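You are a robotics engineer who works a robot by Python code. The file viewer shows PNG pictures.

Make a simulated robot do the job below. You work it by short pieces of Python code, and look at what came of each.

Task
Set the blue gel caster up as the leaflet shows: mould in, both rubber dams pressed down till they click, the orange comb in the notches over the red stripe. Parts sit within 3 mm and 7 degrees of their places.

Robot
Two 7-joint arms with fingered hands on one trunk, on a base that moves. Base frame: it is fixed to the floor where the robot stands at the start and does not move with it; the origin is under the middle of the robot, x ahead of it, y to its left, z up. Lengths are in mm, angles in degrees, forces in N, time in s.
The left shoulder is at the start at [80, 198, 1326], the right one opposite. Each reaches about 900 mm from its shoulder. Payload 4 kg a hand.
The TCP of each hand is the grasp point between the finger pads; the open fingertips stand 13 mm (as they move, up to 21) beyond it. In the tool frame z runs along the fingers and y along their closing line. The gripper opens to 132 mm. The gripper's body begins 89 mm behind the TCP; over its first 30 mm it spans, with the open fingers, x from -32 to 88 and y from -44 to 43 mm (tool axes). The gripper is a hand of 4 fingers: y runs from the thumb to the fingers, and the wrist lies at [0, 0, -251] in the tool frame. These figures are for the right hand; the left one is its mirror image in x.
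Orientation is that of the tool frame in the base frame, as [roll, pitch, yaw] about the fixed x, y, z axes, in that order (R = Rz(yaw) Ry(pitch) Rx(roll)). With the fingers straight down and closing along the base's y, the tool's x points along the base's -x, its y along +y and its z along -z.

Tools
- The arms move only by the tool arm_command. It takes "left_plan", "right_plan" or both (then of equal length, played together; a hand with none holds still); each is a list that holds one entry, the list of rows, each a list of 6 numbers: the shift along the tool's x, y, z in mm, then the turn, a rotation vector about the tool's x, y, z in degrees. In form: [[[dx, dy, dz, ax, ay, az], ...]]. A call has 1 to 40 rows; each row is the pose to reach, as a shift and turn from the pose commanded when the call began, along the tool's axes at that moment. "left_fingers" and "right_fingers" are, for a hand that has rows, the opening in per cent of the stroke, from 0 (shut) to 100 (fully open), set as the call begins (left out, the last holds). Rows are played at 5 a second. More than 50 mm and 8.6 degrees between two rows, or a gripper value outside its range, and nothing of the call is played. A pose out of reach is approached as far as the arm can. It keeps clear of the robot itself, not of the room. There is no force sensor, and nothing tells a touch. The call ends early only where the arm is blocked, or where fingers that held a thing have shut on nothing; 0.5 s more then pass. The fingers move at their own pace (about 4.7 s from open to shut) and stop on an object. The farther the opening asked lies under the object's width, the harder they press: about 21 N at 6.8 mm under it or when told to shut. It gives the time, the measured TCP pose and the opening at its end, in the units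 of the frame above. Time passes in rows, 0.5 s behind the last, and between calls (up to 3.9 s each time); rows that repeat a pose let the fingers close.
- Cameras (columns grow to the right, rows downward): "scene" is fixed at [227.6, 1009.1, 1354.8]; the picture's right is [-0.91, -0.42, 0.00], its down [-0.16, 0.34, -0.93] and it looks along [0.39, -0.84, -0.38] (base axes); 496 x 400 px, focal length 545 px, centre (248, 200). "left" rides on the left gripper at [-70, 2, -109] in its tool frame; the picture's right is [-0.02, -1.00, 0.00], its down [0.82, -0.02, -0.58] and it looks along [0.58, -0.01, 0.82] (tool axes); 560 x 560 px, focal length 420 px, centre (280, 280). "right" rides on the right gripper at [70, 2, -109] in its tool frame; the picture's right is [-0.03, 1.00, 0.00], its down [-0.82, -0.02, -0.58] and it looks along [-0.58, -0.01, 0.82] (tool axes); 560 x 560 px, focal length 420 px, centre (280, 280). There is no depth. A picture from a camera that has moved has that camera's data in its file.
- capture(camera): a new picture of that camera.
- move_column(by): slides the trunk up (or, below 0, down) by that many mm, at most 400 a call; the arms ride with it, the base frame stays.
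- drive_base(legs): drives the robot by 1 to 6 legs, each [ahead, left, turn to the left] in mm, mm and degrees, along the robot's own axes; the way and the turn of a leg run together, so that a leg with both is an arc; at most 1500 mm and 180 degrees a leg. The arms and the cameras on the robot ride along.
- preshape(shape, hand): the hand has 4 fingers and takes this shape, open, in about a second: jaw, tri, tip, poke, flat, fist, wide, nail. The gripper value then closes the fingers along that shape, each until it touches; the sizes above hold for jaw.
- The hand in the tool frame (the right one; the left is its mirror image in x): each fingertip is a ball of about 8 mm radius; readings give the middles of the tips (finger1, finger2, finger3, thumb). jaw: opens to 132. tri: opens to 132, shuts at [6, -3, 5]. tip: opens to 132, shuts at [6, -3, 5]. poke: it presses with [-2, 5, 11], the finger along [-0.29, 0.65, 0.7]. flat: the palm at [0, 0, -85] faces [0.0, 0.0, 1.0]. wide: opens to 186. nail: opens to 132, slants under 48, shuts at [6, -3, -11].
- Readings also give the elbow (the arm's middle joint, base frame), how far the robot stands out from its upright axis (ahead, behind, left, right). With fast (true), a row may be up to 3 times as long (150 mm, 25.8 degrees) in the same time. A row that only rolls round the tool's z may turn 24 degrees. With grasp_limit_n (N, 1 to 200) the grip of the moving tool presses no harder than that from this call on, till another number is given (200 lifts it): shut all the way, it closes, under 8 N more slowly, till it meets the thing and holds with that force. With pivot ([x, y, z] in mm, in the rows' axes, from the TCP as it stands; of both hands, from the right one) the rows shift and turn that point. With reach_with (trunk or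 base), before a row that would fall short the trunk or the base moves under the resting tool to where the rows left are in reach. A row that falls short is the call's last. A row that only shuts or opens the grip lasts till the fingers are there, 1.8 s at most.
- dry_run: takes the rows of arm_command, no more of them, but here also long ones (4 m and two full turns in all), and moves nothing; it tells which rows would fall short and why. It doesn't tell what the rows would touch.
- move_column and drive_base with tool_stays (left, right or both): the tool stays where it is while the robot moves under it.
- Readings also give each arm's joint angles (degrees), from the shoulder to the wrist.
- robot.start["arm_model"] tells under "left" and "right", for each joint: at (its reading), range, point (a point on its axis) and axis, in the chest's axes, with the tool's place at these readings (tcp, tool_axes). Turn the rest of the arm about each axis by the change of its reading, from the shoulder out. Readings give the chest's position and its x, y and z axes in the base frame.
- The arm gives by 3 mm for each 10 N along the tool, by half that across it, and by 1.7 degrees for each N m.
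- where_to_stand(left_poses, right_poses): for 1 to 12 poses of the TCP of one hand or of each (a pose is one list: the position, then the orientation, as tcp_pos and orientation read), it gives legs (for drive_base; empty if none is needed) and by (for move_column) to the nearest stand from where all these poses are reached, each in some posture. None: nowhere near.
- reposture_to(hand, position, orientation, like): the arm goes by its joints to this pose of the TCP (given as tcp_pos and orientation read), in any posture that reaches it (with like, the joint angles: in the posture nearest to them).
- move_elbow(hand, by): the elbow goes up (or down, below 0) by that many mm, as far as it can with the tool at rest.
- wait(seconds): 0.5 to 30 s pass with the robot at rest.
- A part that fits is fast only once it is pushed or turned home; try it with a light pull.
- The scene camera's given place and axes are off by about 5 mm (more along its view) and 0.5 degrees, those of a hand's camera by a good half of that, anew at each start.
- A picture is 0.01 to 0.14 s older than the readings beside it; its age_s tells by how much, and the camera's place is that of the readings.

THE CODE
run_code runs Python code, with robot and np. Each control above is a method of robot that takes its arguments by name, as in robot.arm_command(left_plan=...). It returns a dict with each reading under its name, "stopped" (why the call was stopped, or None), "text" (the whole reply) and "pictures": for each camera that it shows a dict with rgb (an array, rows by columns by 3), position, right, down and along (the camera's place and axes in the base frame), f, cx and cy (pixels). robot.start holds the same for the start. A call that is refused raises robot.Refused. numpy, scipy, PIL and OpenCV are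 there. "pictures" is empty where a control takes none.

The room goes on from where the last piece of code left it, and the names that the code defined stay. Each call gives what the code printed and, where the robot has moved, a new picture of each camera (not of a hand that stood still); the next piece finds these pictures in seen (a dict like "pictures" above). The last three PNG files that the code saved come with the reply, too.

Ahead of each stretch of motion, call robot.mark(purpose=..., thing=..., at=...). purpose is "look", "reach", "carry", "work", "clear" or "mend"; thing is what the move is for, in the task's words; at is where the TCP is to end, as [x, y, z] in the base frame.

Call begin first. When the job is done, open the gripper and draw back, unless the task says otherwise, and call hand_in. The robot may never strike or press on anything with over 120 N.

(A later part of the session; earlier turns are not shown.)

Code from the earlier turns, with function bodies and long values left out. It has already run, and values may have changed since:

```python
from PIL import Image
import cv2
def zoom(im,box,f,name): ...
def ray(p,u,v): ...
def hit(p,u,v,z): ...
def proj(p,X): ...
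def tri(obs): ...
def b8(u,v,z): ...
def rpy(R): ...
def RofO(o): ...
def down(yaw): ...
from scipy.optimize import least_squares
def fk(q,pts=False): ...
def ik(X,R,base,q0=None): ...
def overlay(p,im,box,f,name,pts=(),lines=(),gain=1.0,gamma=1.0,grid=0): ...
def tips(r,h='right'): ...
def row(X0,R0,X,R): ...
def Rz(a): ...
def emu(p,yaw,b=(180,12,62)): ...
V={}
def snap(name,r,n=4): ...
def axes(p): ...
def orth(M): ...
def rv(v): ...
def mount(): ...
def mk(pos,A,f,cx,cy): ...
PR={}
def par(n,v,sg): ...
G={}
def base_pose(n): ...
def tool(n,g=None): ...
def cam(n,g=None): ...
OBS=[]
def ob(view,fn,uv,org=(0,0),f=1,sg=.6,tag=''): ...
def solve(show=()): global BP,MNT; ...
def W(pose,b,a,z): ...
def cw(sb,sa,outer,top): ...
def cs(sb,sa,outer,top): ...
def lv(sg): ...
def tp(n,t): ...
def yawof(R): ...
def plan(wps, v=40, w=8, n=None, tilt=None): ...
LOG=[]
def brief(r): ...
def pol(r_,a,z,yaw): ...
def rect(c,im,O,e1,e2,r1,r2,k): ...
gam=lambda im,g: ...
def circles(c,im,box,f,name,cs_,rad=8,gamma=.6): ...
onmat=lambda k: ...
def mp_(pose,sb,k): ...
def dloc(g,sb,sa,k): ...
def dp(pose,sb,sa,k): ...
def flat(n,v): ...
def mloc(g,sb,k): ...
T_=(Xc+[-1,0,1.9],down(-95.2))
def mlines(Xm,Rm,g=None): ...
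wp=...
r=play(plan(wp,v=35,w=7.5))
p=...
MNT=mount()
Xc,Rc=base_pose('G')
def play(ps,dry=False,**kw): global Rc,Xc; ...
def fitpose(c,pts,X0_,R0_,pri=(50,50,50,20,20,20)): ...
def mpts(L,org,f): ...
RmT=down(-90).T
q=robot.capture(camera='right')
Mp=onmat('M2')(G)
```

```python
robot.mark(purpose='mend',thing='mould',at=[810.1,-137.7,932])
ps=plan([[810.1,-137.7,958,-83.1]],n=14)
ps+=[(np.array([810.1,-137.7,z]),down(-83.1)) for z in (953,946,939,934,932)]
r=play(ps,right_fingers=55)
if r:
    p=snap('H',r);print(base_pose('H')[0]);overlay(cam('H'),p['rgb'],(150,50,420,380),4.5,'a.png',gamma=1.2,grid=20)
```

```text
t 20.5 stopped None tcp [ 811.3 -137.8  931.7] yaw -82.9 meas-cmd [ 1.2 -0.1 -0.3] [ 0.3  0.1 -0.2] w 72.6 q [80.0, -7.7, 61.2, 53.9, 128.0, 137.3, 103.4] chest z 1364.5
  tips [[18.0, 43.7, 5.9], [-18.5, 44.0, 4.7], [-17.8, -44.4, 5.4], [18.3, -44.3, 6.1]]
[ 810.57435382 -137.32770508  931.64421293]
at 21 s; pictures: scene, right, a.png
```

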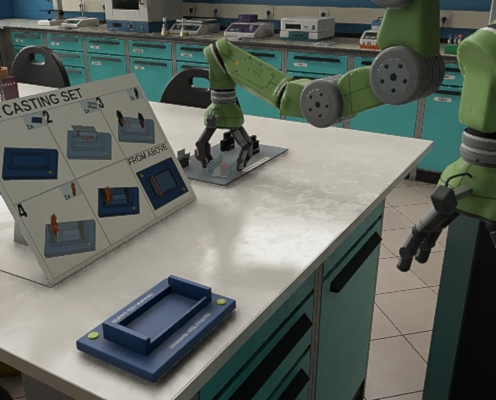

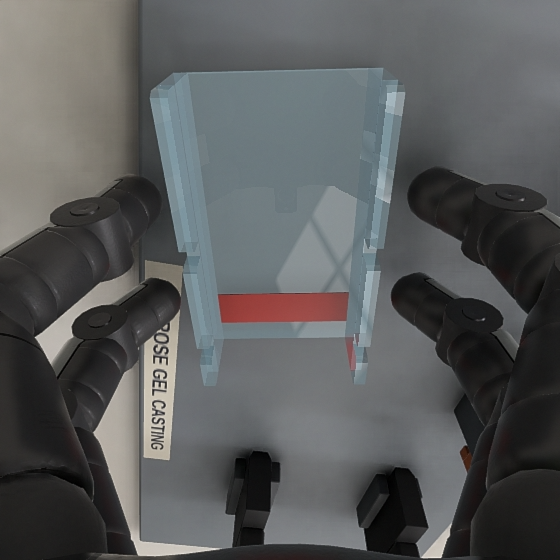

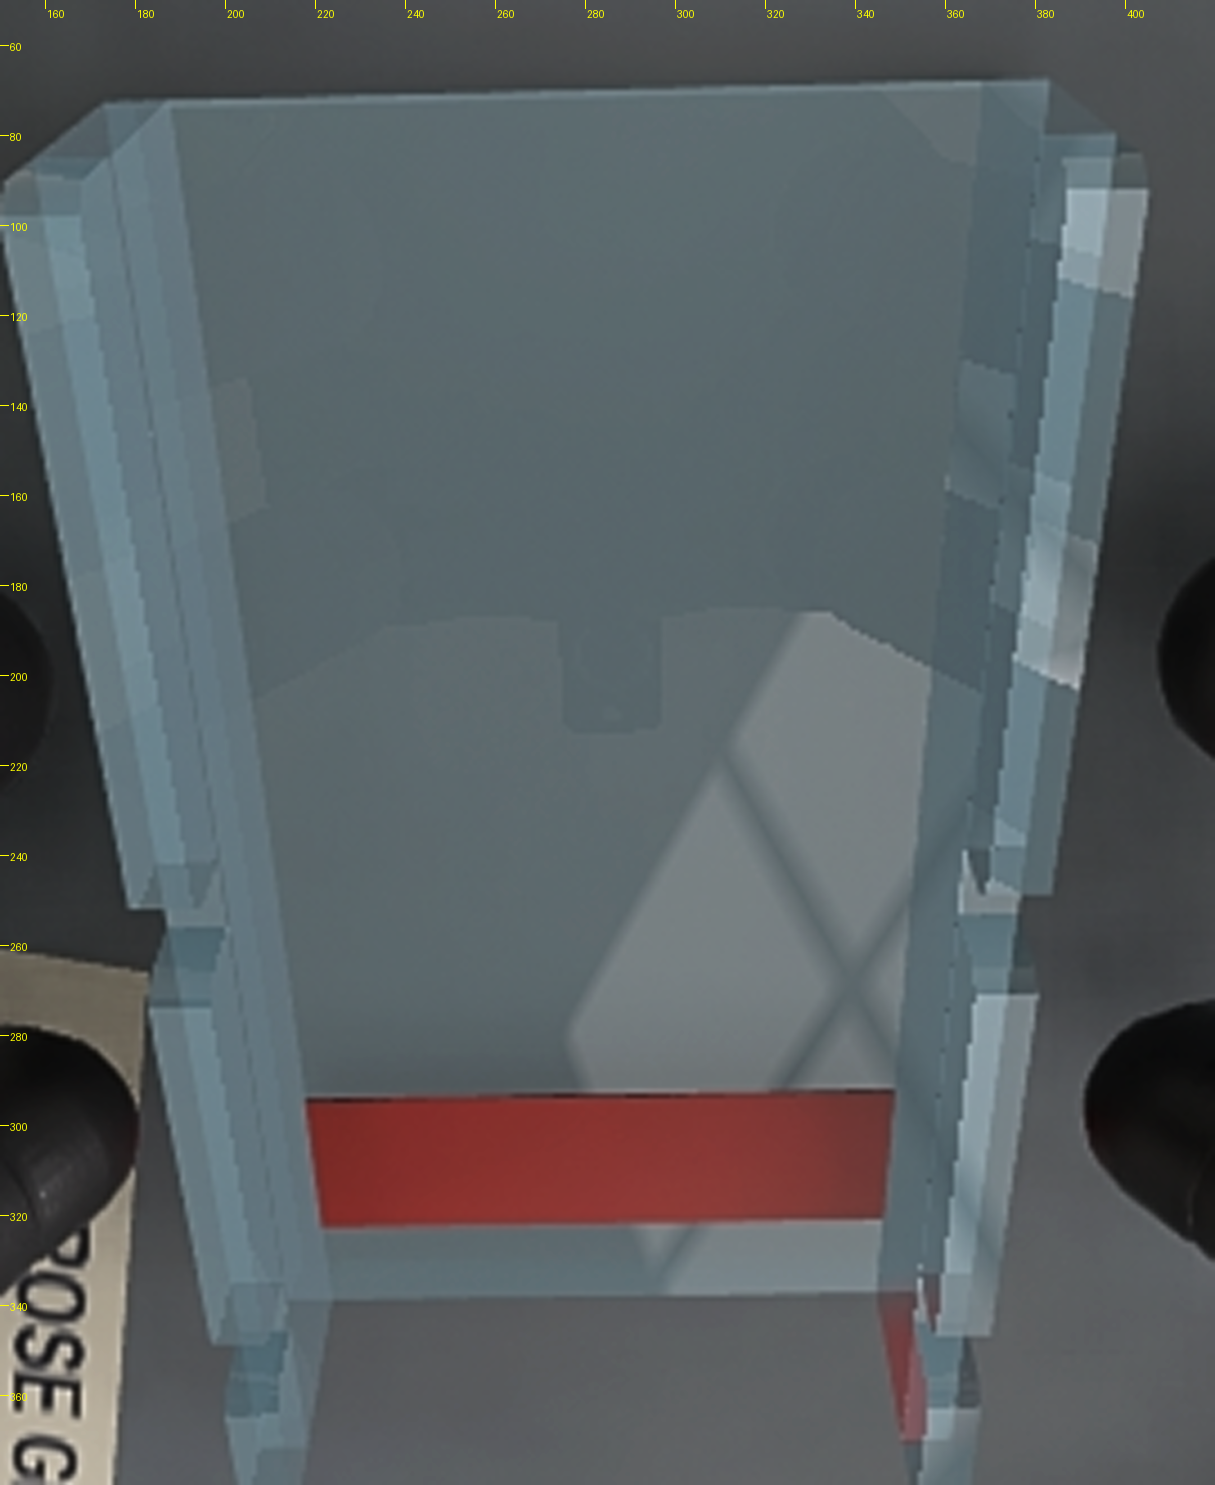

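```python
T_=(Xc+[-.6,0,0],Rc)
r=play([T_]*2,right_fingers=0,grasp_limit_n=7)
p=snap('I',r)
Image.fromarray(np.hstack([r['pictures']['right']['rgb'],p['rgb']])).save('a.png')
```

```text
t 22.3 stopped None tcp [ 809.7 -136.6  931.9] yaw -82.9 meas-cmd [ 0.2  1.1 -0.1] [ 0.3 -0.  -0.2] w 52.7 q [80.0, -8.0, 61.4, 54.1, 128.0, 137.4, 103.4] chest z 1364.5
  tips [[18.3, 34.8, 4.8], [-18.1, 34.9, 5.5], [-17.5, -33.9, 4.9], [17.9, -33.9, 4.7]]
Traceback (most recent call last):
  File "code30", line 5, in <module>
    Image.fromarray(np.hstack([r['pictures']['right']['rgb'],p['rgb']])).save('a.png')
                               ~~~~~~~~~~~~~^^^^^^^^^
KeyError: 'right'
at 22 s; pictures: scene, right
```

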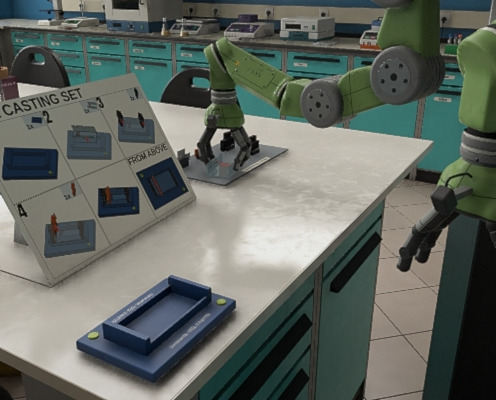

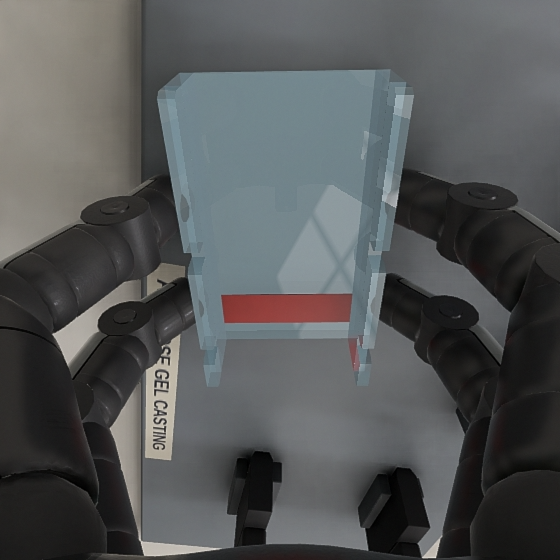

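```python
robot.mark(purpose='carry',thing='mould',at=[595.1,481.4,942])
r=play([(Xc+[0,0,z],Rc) for z in (3,8,14,20)])
p=snap('J',r)
a=V['I']['rgb'][50:400,140:430].mean(2);b=p['rgb'][50:400,140:430].mean(2)
Image.fromarray(cv2.resize(np.dstack([a,b,b]).astype(np.uint8),None,fx=4,fy=4,interpolation=cv2.INTER_CUBIC)).save('a.png')
```

```text
t 23.6 stopped None tcp [ 809.5 -136.4  953.2] yaw -82.9 meas-cmd [0.  1.3 1.2] [ 0.2 -0.  -0.2] w 52.7 q [80.0, -8.6, 65.4, 52.9, 124.8, 141.6, 100.2] chest z 1364.5
  tips [[18.3, 34.8, 4.8], [-18.1, 34.9, 5.5], [-17.5, -33.9, 4.9], [17.9, -33.9, 4.7]]
at 24 s; pictures: scene, right, a.png
```

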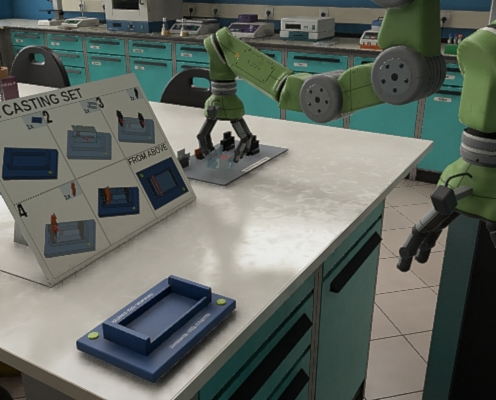

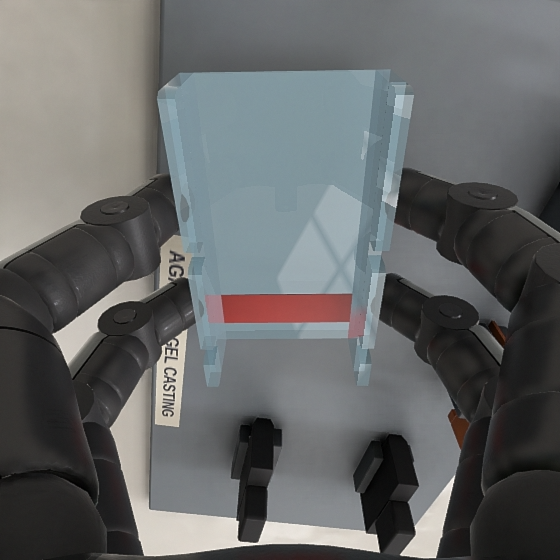

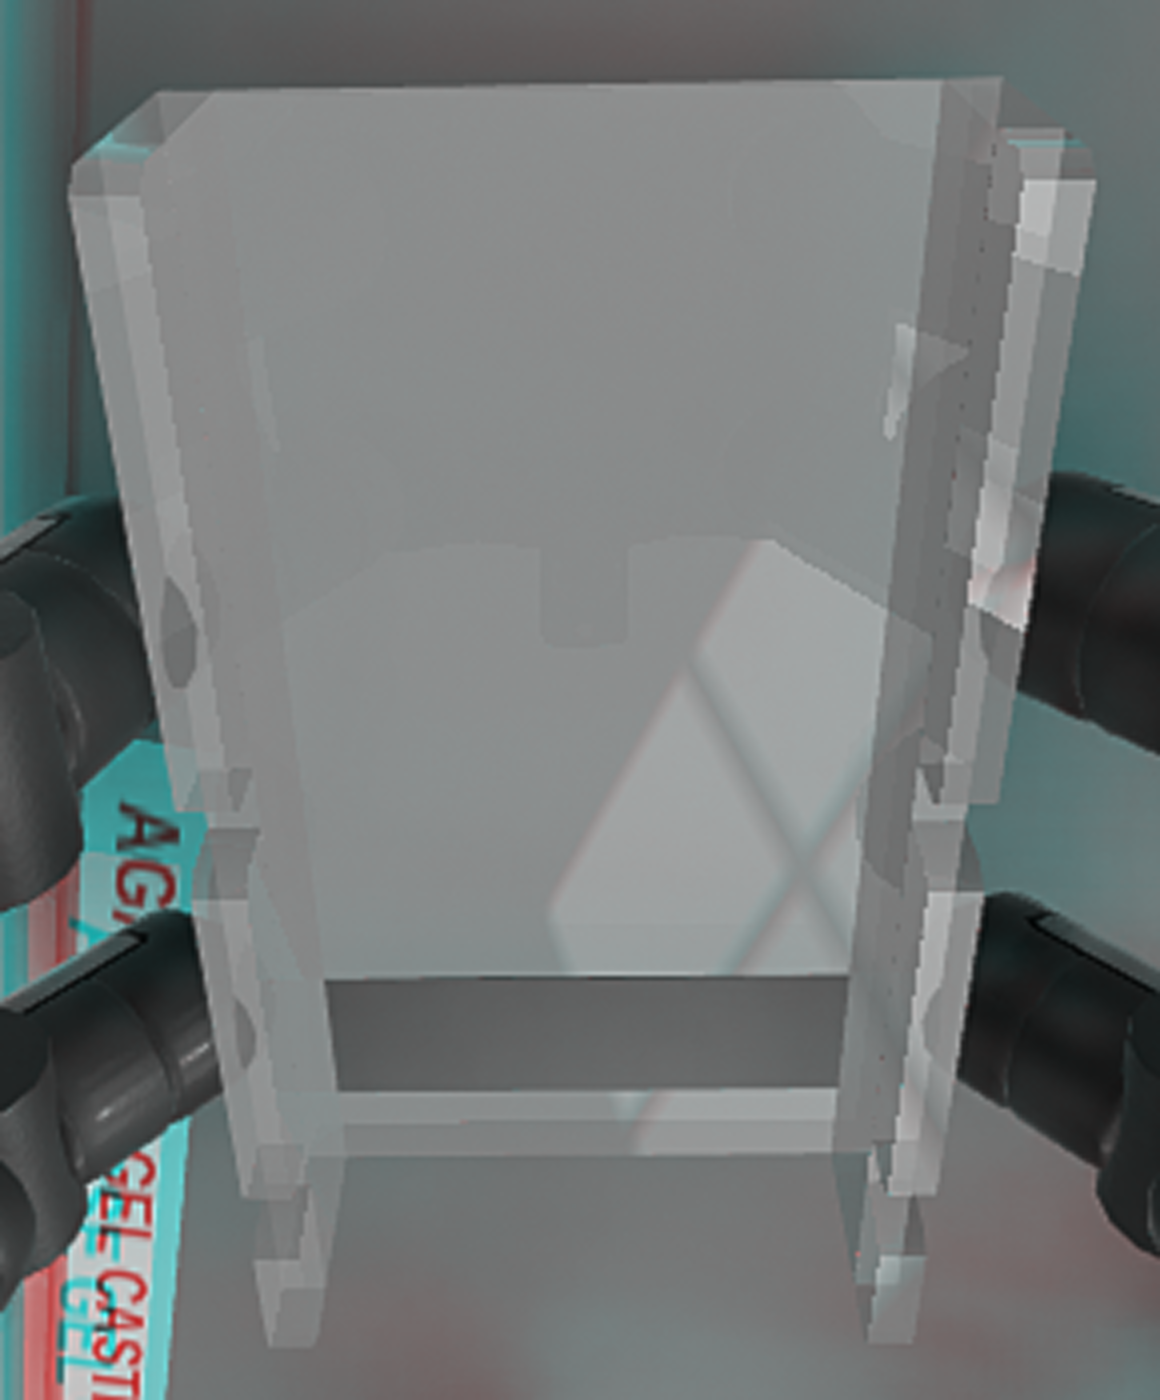

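```python
wp=[[795,-108,985,-75],pol(350,-2,1000,-55),pol(352,22,1000,-22),[655,300,998,25],[603,450,988,75],[594.6,481.0,975,84.4]]
r=play(plan(wp,v=25,w=5.5))
if r:
    p=snap('K',r);overlay(cam('K'),p['rgb'],(130,0,440,220),4.5,'a.png',gamma=.8,grid=20);overlay(cam('K'),p['rgb'],(130,190,440,410),4.5,'b.png',gamma=.8,grid=20)
```

```text
t 31.3 stopped None tcp [595.2 480.5 974.6] yaw 84.1 meas-cmd [ 0.6 -0.5 -0.4] [0.1 0.  0.3] w 52.7 q [-5.3, 16.1, 58.1, 28.4, 134.0, 128.3, 27.7] chest z 1367.6
  tips [[18.3, 34.8, 4.8], [-18.1, 34.9, 5.5], [-17.5, -33.9, 4.9], [17.9, -33.9, 4.7]]
at 31 s; pictures: scene, right, a.png, b.png
```

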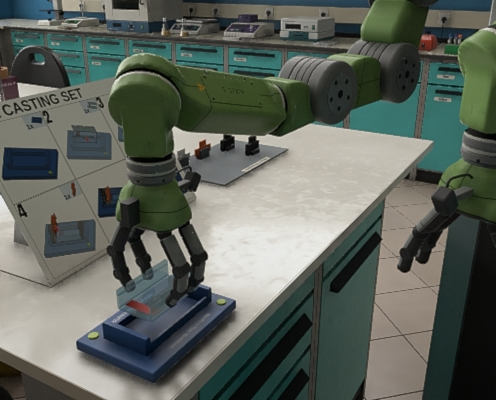

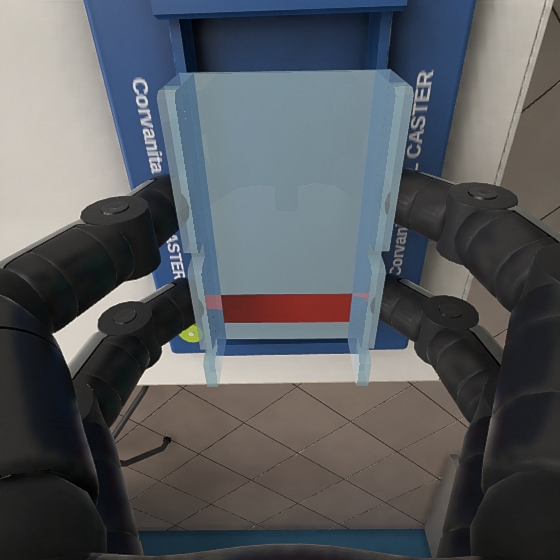

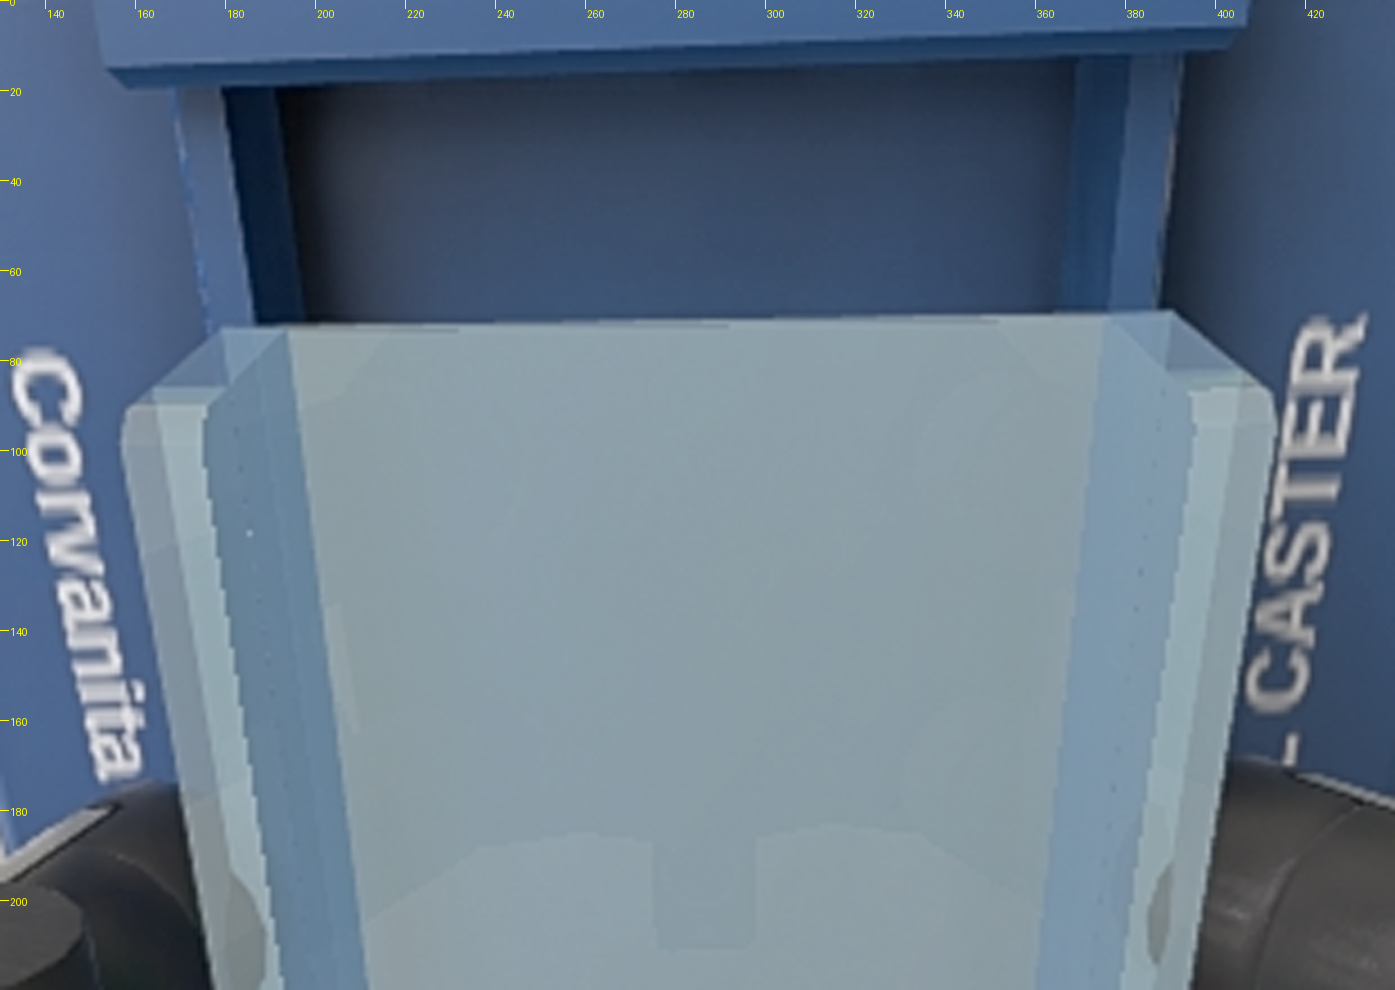

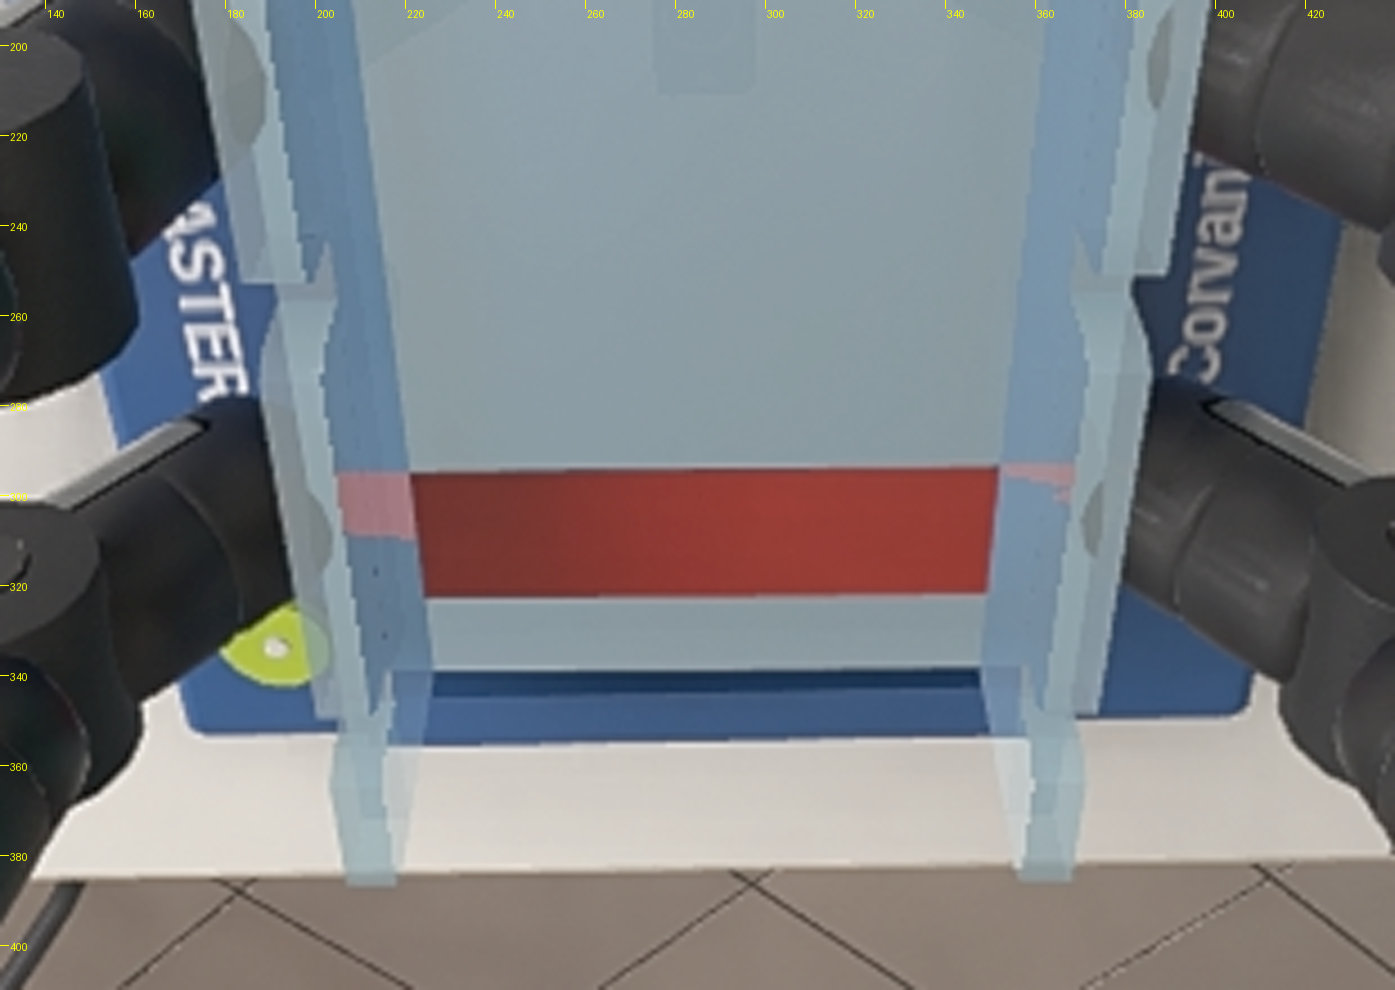

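```python
def resid(c,P,uv):
    q=proj(c,P)
    if q.ndim==1: return q-uv
    d=q[1]-q[0];d/=np.linalg.norm(d);n=np.array([-d[1],d[0]]);return n*((q[0]-uv)@n)
def solve(show=()):
    global MNT,BP
    MNT=mount();BP={n:base_pose(n) for n in V}
    used=set(o[0] for o in OBS)
    for n in V:
        if n in used and 'v'+n not in PR: par('v'+n,np.zeros(6),np.array([.5,.5,.5,.07,.07,.07]))
    names=list(PR);idx=np.cumsum([0]+[len(PR[n][0]) for n in names])
    un=lambda x:{n:x[idx[i]:idx[i+1]] for i,n in enumerate(names)}
    xp=np.concatenate([PR[n][0] for n in names]);sg=np.concatenate([PR[n][1] for n in names])
    x0=np.concatenate([G.get(n,PR[n][0]) for n in names])
    def f(x):
        g=un(x);C={n:cam(n,g) for n in used}
        return np.concatenate([resid(C[v],fn(g),uv)/s_ for v,fn,uv,s_,t in OBS]+[(x-xp)/sg])
    res=least_squares(f,x0,loss='soft_l1',f_scale=2,x_scale='jac',max_nfev=10,ftol=1e-5)
    G.update(un(res.x));sd=un(np.sqrt(np.diag(np.linalg.inv(res.jac.T@res.jac))))
    e=res.fun[:2*len(OBS)].reshape(-1,2);print('rms',np.sqrt((e**2).mean()).round(2),[(i,OBS[i][0],OBS[i][4],e[i].round(1).tolist()) for i in range(len(e)) if np.abs(e[i]).max()>2.5])
    for n in ['mp','mr','ff']+list(show): print(n,G[n].round(2),'+-',sd[n].round(2))
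import math
def Rz(a):
    c_,s_=math.cos(math.radians(a)),math.sin(math.radians(a));return np.array([[c_,-s_,0],[s_,c_,0],[0,0,1]])
par('ci',[62.5,4,31,29.7],[.5,3,2,.6]) # lower inner a, chamfer depth, rail top inner b, rail foot inner b
def cl(g,sb,sa,k):
    w,ao,ai,H,_,ro,h=g['cd'];al,cz,rt,rf=g['ci']
    b,a,z={'wo':(w,ao,H),'wi':(w,ai,H),'wc':(w,al,H-cz),'rf':(rf,al,0),'rt':(rt,al,h),'ro':(ro,al,h)}[k]
    return np.array([sb*b,sa*a,z])
def cp(sb,sa,k,C='C'): return lambda g:W(g[C],*cl(g,sb,sa,k))
def ln(f1,f2): return lambda g:np.array([f1(g),f2(g)])
for i,fn in {8:cp(1,1,'rf'),9:cp(1,1,'rt'),10:cp(-1,1,'rt'),11:cp(-1,1,'ro'),24:cp(1,-1,'rf')}.items(): OBS[i]=(OBS[i][0],fn)+OBS[i][2:]
o=(130,0)
for fn,uv in [(cp(1,-1,'wi'),(105,69)),(cp(-1,-1,'wi'),(1246,26)),(cp(1,-1,'wc'),(126,89)),(cp(-1,-1,'wc'),(1229,49)),(lv(1),(276,647+855))]: ob('K',fn,uv,o,4.5,tag='c')
for sb,k,L in [(1,'rf',[(277,88),(305,322)]),(-1,'rf',[(1078,60),(1060,310)]),(1,'rt',[(222,88),(256,325)]),(-1,'rt',[(1131,56),(1110,310)]),(1,'ro',[(177,92),(212,330)]),(-1,'ro',[(1183,55),(1157,310)])]:
    for uv in L: ob('K',ln(cp(sb,-1,k),cp(sb,1,k)),uv,o,4.5,tag=k)
for k,L in [('wi',[(440,698),(970,688)]),('wo',[(440,745),(970,737)])]:
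    for u,v in L: ob('K',ln(cp(-1,1,k),cp(1,1,k)),(u,v+855),o,4.5,tag=k)
par('MH',[0,0,23,0,0,0],10)
inh=lambda n,loc:(lambda g:g[n][:3]+rv(g[n][3:])@RmT@loc(g))
for k,l_,r_ in [('nb',(222,328),(1172,310)),('nt',(120,445),(1277,427)),('ft',(347,886+855),(1072,881+855)),('m+',(242,283+855),(1167,275+855)),('s+',(317,718+855),(1098,713+855))]:
    for sb,uv in((-1,l_),(1,r_)): ob('T',inh('MH',(lambda sb,k:lambda g:mloc(g,sb,k))(sb,k)),uv,o,4.5,tag=k)
solve(['C','cd','ci','lv','MH','md','vK'])
def rel(n,h,C='C'):
    X,R=tool(n);Rc_=Rz(G[C][3]);P=Rc_.T@(X+R@G[h][:3]-G[C][:3]);Q=Rc_.T@R@rv(G[h][3:])@RmT
    print('in caster frame',P.round(2),'yaw %.2f'%np.degrees(np.arctan2(Q[1,0],Q[0,0])),'up axis (deg)',np.degrees(Q[:2,2]).round(2));return P,Q
rel('K','MH')
def clines(C='C'):
    L=[]
    for sa in(-1,1):
        for k in('wo','wi','wc'):L.append((cp(-1,sa,k,C)(G),cp(1,sa,k,C)(G),(255,255,0)))
    for sb in(-1,1):
        for k in('rf','rt','ro'):L.append((cp(sb,-1,k,C)(G),cp(sb,1,k,C)(G),(255,255,0)))
    return L
X,R=tool('K')
overlay(cam('S'),p['scene'],(65,245,250,390),6,'a.png',lines=clines()+mlines(X+R@G['MH'][:3],R@rv(G['MH'][3:])@RmT),gamma=.7)
```

```text
rms 0.51 [(14, 'S', '', [0.1, -2.7])]
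mp [ 0.14 -1.14  0.24] +- [0.47 0.35 0.49]
mr [ 0.02 -0.16 -0.09] +- [0.11 0.11 0.1 ]
ff [0.28 0.66] +- [1.24 1.69]
C [594.71 481.34 918.99  -5.58] +- [0.48 0.59 0.76 0.13]
cd [35.56 71.18 64.09 23.69 29.   34.32 11.51] +- [ 0.15  0.28  0.27  0.37 20.    0.19  0.48]
ci [62.72  4.15 30.99 29.43] +- [0.27 0.64 0.17 0.16]
lv [49.95 75.83  3.05] +- [0.31 0.39 0.44]
MH [-0.95  0.77 21.22 -0.29  0.16  0.52] +- [0.4  0.21 0.67 0.25 0.19 0.13]
md [29.33 50.38 27.1   1.08  7.22  3.77 34.31] +- [0.13 0.26 0.36 0.13 1.05 0.07 0.19]
vK [ 0.12 -0.05  0.06  0.01 -0.   -0.01] +- [0.44 0.44 0.43 0.07 0.07 0.06]
in caster frame [-0.28  0.04 33.89] yaw 179.17 up axis (deg) [0.13 0.08]
at 31 s; pictures: a.png
```

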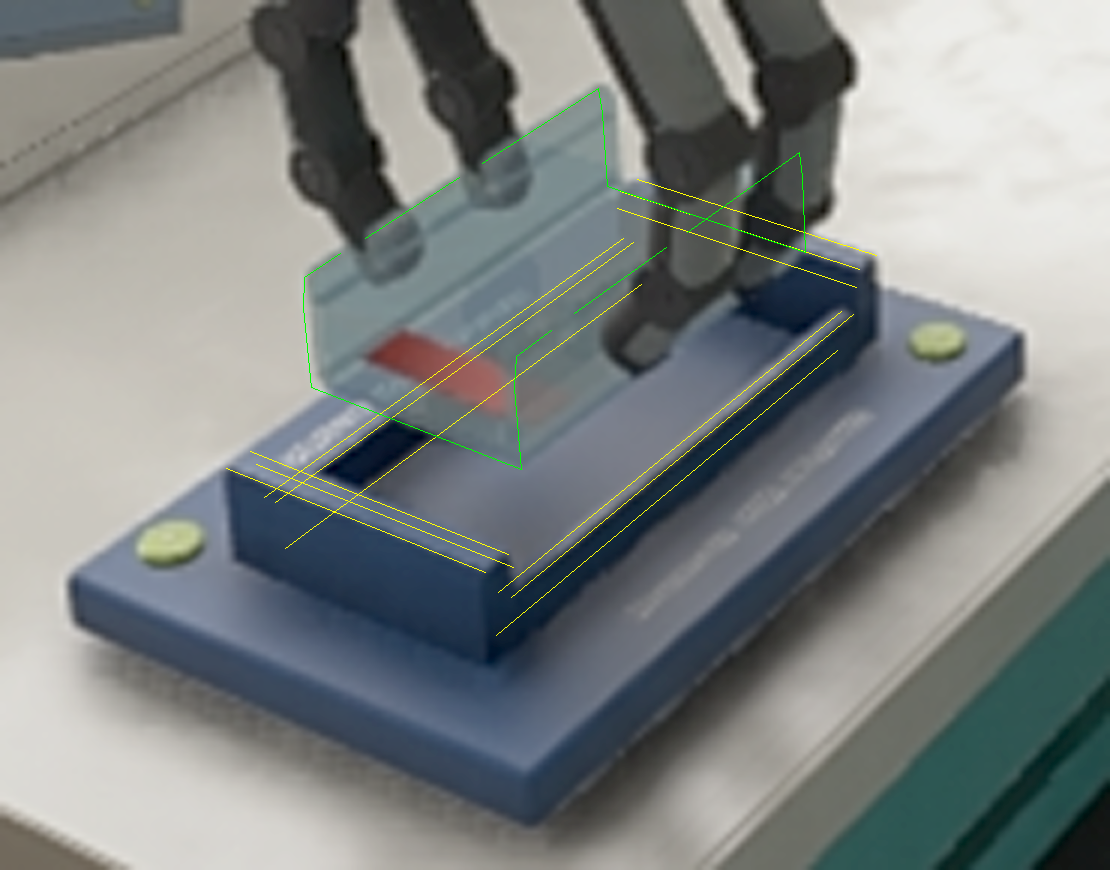

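```python
x,y,z=Xc+[.3,0,0]
r=play([(np.array([x,y,z-d]),down(yw)) for d,yw in((4,84.8),(10,85.2),(16,85.2),(21,85.2),(25,85.2),(28.5,85.2),(31,85.2))])
p=snap('L',r)
solve()
rel('L','MH');X,R=tool('L');LL=clines()+mlines(X+R@G['MH'][:3],R@rv(G['MH'][3:])@RmT)
overlay(cam('L'),p['rgb'],(110,0,460,220),4,'a.png',gamma=.8,grid=20);overlay(cam('L'),p['rgb'],(110,200,460,420),4,'b.png',gamma=.8,grid=20)
overlay(cam('S'),p['scene'],(65,245,250,390),6,'c.png',lines=LL[12:],gamma=.7)
```

```text
t 33.1 stopped None tcp [595.2 481.  943.4] yaw 85.1 meas-cmd [ 0.3 -0.  -0.6] [ 0.2 -0.1  0.1] w 52.8 q [-5.3, 16.4, 53.2, 29.9, 137.0, 123.3, 29.8] chest z 1367.6
  tips [[18.3, 34.8, 4.8], [-18.1, 34.9, 5.5], [-18.3, -35.0, 4.1], [17.9, -33.9, 4.7]]
rms 0.51 [(14, 'S', '', [0.1, -2.7])]
mp [ 0.17 -1.14  0.2 ] +- [0.47 0.35 0.49]
mr [ 0.02 -0.16 -0.09] +- [0.11 0.11 0.1 ]
ff [0.27 0.65] +- [1.24 1.69]
in caster frame [-0.18  0.89  2.94] yaw -179.85 up axis (deg) [0.08 0.07]
at 33 s; pictures: scene, right, a.png, b.png, c.png
```

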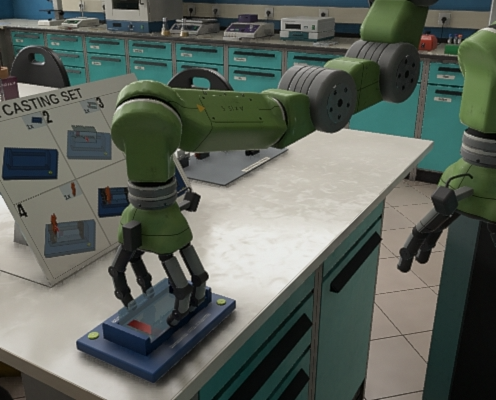

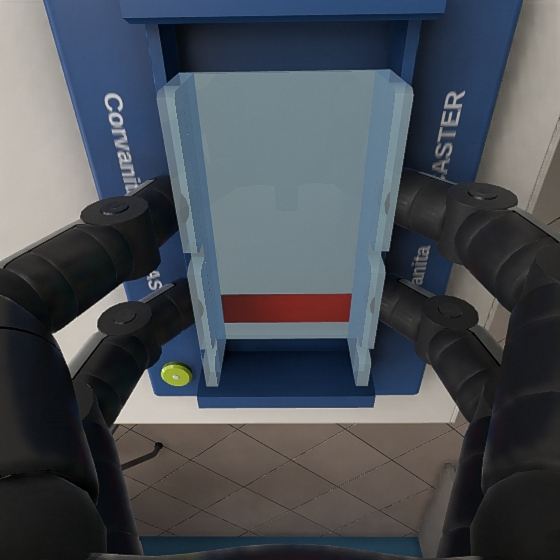

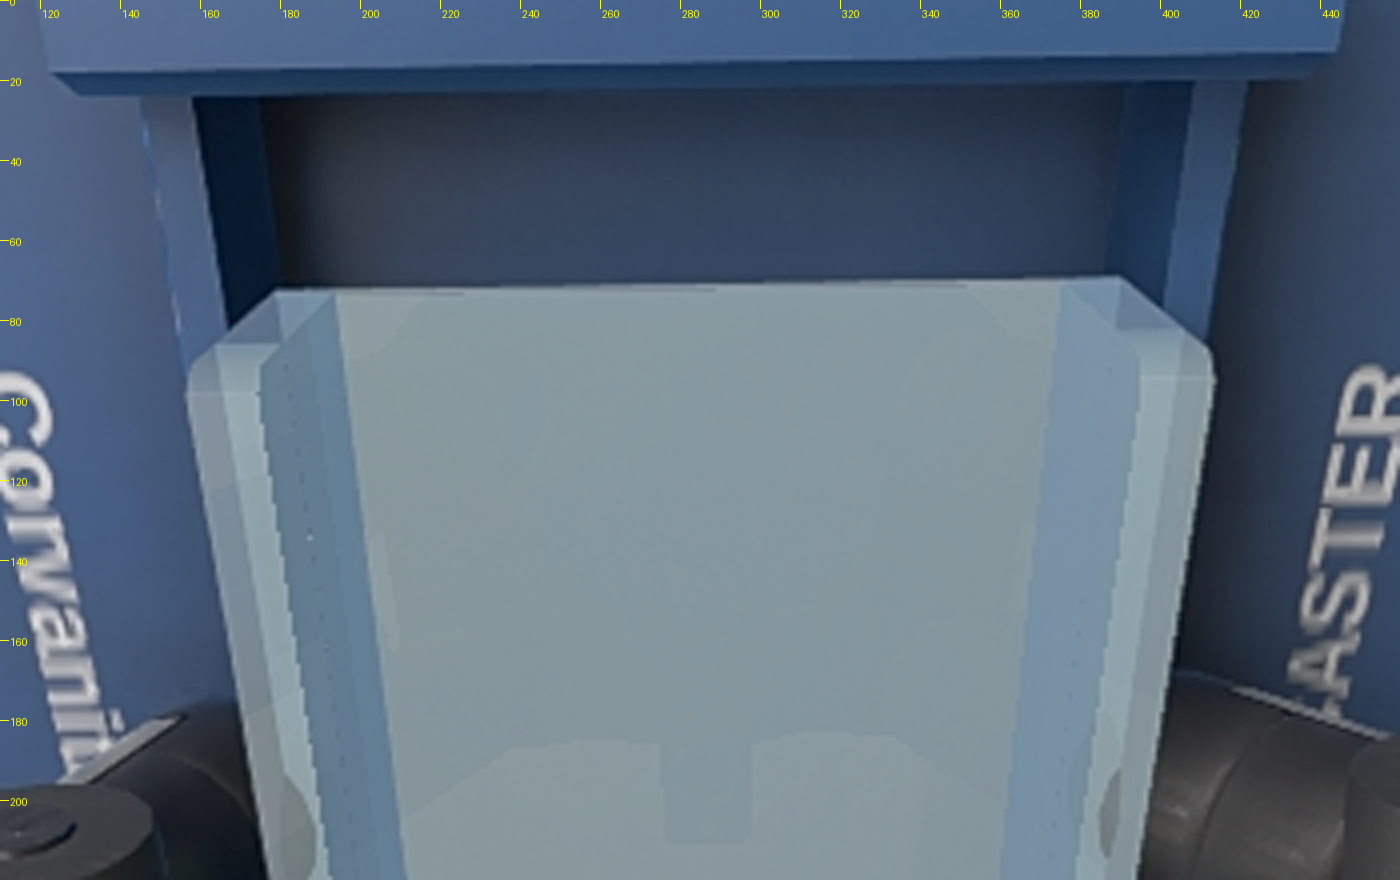

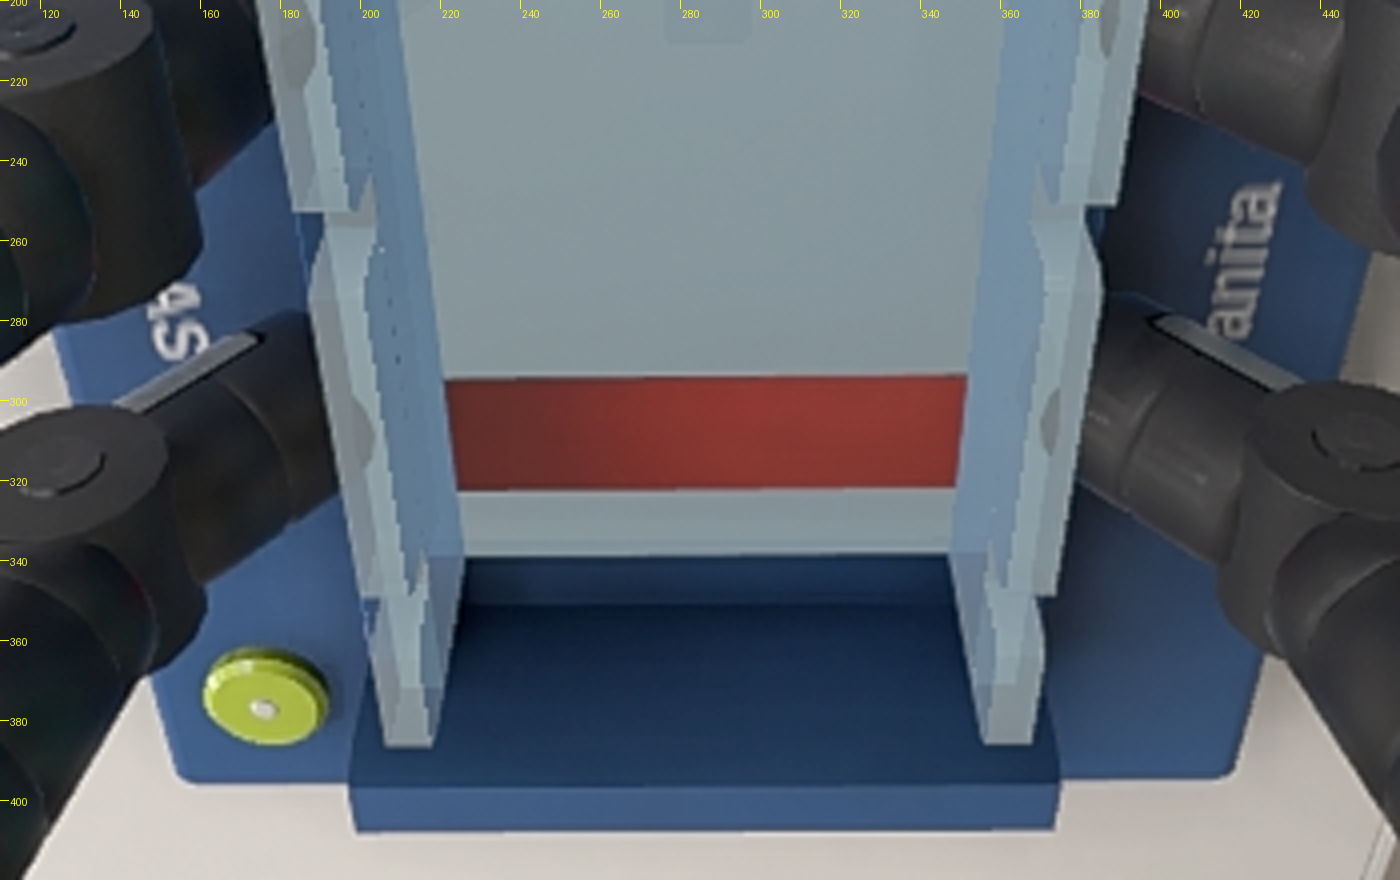

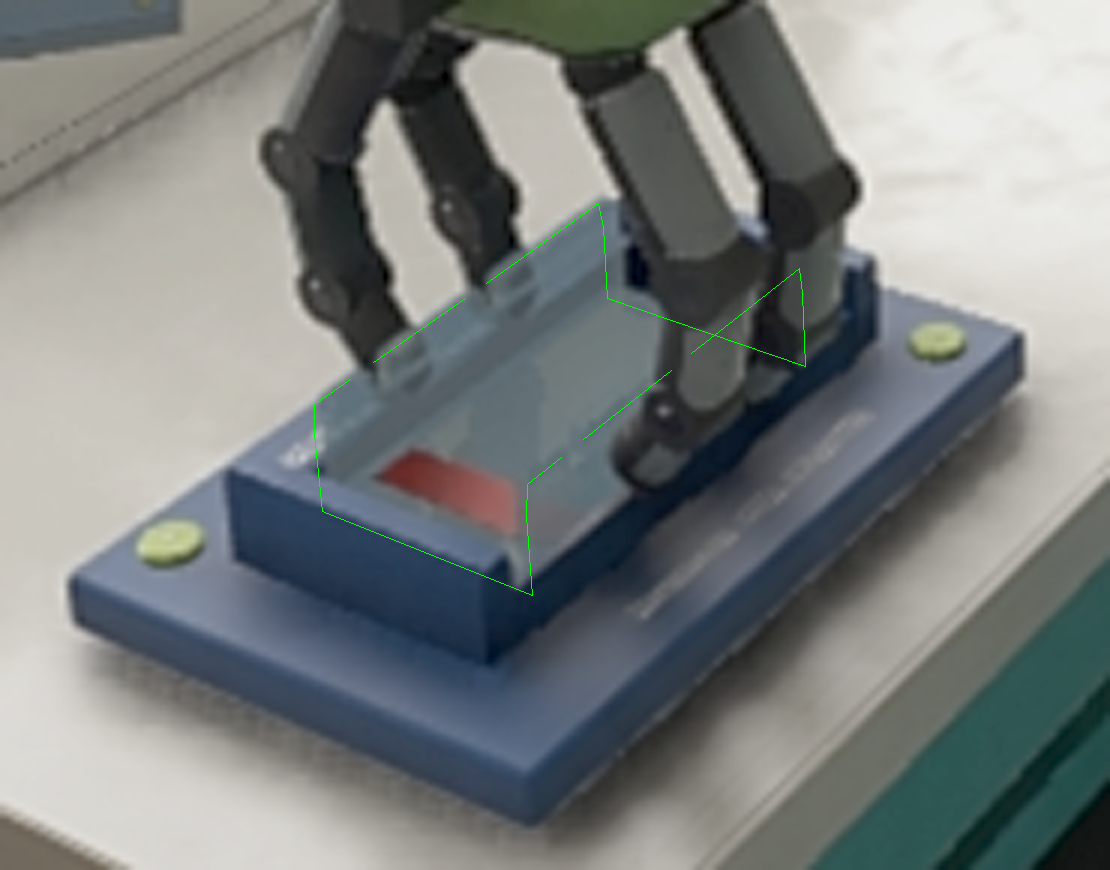

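```python
o=(110,0)
for fn,uv in [(cp(1,-1,'wi'),(50,73)),(cp(-1,-1,'wi'),(1338,52)),(cp(1,-1,'wc'),(78,96)),(cp(-1,-1,'wc'),(1303,78)),(lv(1),(264,709+800)),(cp(1,1,'wi'),(349,788+800)),(cp(-1,1,'wi'),(1061,785+800)),(cp(1,1,'wo'),(356,832+800)),(cp(-1,1,'wo'),(1055,830+800))]: ob('L',fn,uv,o,4,tag='c')
for sb,k,L in [(1,'rf',[(261,100),(283,285)]),(-1,'rf',[(1124,88),(1107,272)]),(1,'rt',[(192,100),(227,325)]),(-1,'rt',[(1194,84),(1166,305)]),(1,'ro',[(142,102),(183,345)]),(-1,'ro',[(1247,84),(1210,330)])]:
    for uv in L: ob('L',ln(cp(sb,-1,k),cp(sb,1,k)),uv,o,4,tag=k)
for uv in [(500,605+800),(930,603+800)]: ob('L',ln(cp(-1,1,'rf'),cp(1,1,'rf')),uv,o,4,tag='floor')
solve(['C','cd','ci','lv','MH','md','vL','zm'])
rel('L','MH');rel('K','MH')
```

```text
rms 0.52 [(14, 'S', '', [0.2, -2.7])]
mp [ 0.26 -1.09  0.11] +- [0.46 0.32 0.48]
mr [ 0.01 -0.17 -0.1 ] +- [0.11 0.09 0.1 ]
ff [0.48 0.59] +- [1.23 1.67]
C [594.88 481.59 918.59  -5.57] +- [0.39 0.49 0.69 0.11]
cd [35.56 71.21 64.2  23.77 29.   34.29 11.55] +- [ 0.13  0.26  0.23  0.26 20.    0.17  0.41]
ci [62.76  4.49 31.05 29.43] +- [0.23 0.4  0.15 0.13]
lv [50.02 75.89  3.12] +- [0.26 0.36 0.36]
MH [-0.9   0.77 21.18 -0.26  0.17  0.53] +- [0.39 0.21 0.66 0.25 0.19 0.13]
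md [29.33 50.37 27.12  1.07  7.2   3.77 34.31] +- [0.13 0.26 0.36 0.13 1.05 0.07 0.19]
vL [-0.16 -0.22  0.47  0.01  0.01 -0.  ] +- [0.34 0.35 0.36 0.07 0.06 0.06]
zm [909.5] +- [0.81]
in caster frame [-0.46  0.34  3.88] yaw -179.85 up axis (deg) [0.05 0.08]
in caster frame [-0.29 -0.06 34.05] yaw 179.16 up axis (deg) [0.1  0.06]
at 33 s; pictures: none, as the robot has not moved
```

```python
r=play([(Xc+[.2,-.3,-1.6],Rc),(Xc+[.2,-.3,-2.8],Rc)])
robot.mark(purpose='clear',thing='mould',at=[595,481,985])
r=play([(Xc+[0,0,z],Rc) for z in (0.3,1,3,9,20,33,44)],right_fingers=52)
p=snap('N',r)
overlay(cam('N'),p['rgb'],(130,0,440,200),4.5,'a.png',gamma=.8,grid=20);overlay(cam('N'),p['rgb'],(130,170,440,370),4.5,'b.png',gamma=.8,grid=20)
```

```text
t 33.8 stopped None tcp [595.1 481.5 942.1] yaw 85.1 meas-cmd [0.  0.8 0.9] [ 0.2 -0.2  0.1] w 52.8 q [-5.3, 16.5, 52.9, 30.0, 137.2, 123.0, 30.0] chest z 1366.7
  tips [[18.3, 34.8, 4.8], [-18.1, 34.9, 5.5], [-18.3, -35.0, 4.1], [17.9, -33.9, 4.7]]
t 36.5 stopped None tcp [594.3 481.3 984.6] yaw 85.1 meas-cmd [-0.8  0.6 -0.6] [ 0.2 -0.1  0.1] w 69.5 q [-5.4, 16.4, 59.3, 28.3, 132.5, 130.6, 25.4] chest z 1366.2
  tips [[17.6, 43.4, 5.7], [-18.4, 43.7, 5.0], [-17.4, -42.0, 4.8], [18.1, -42.6, 5.3]]
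at 37 s; pictures: scene, right, a.png, b.png
```

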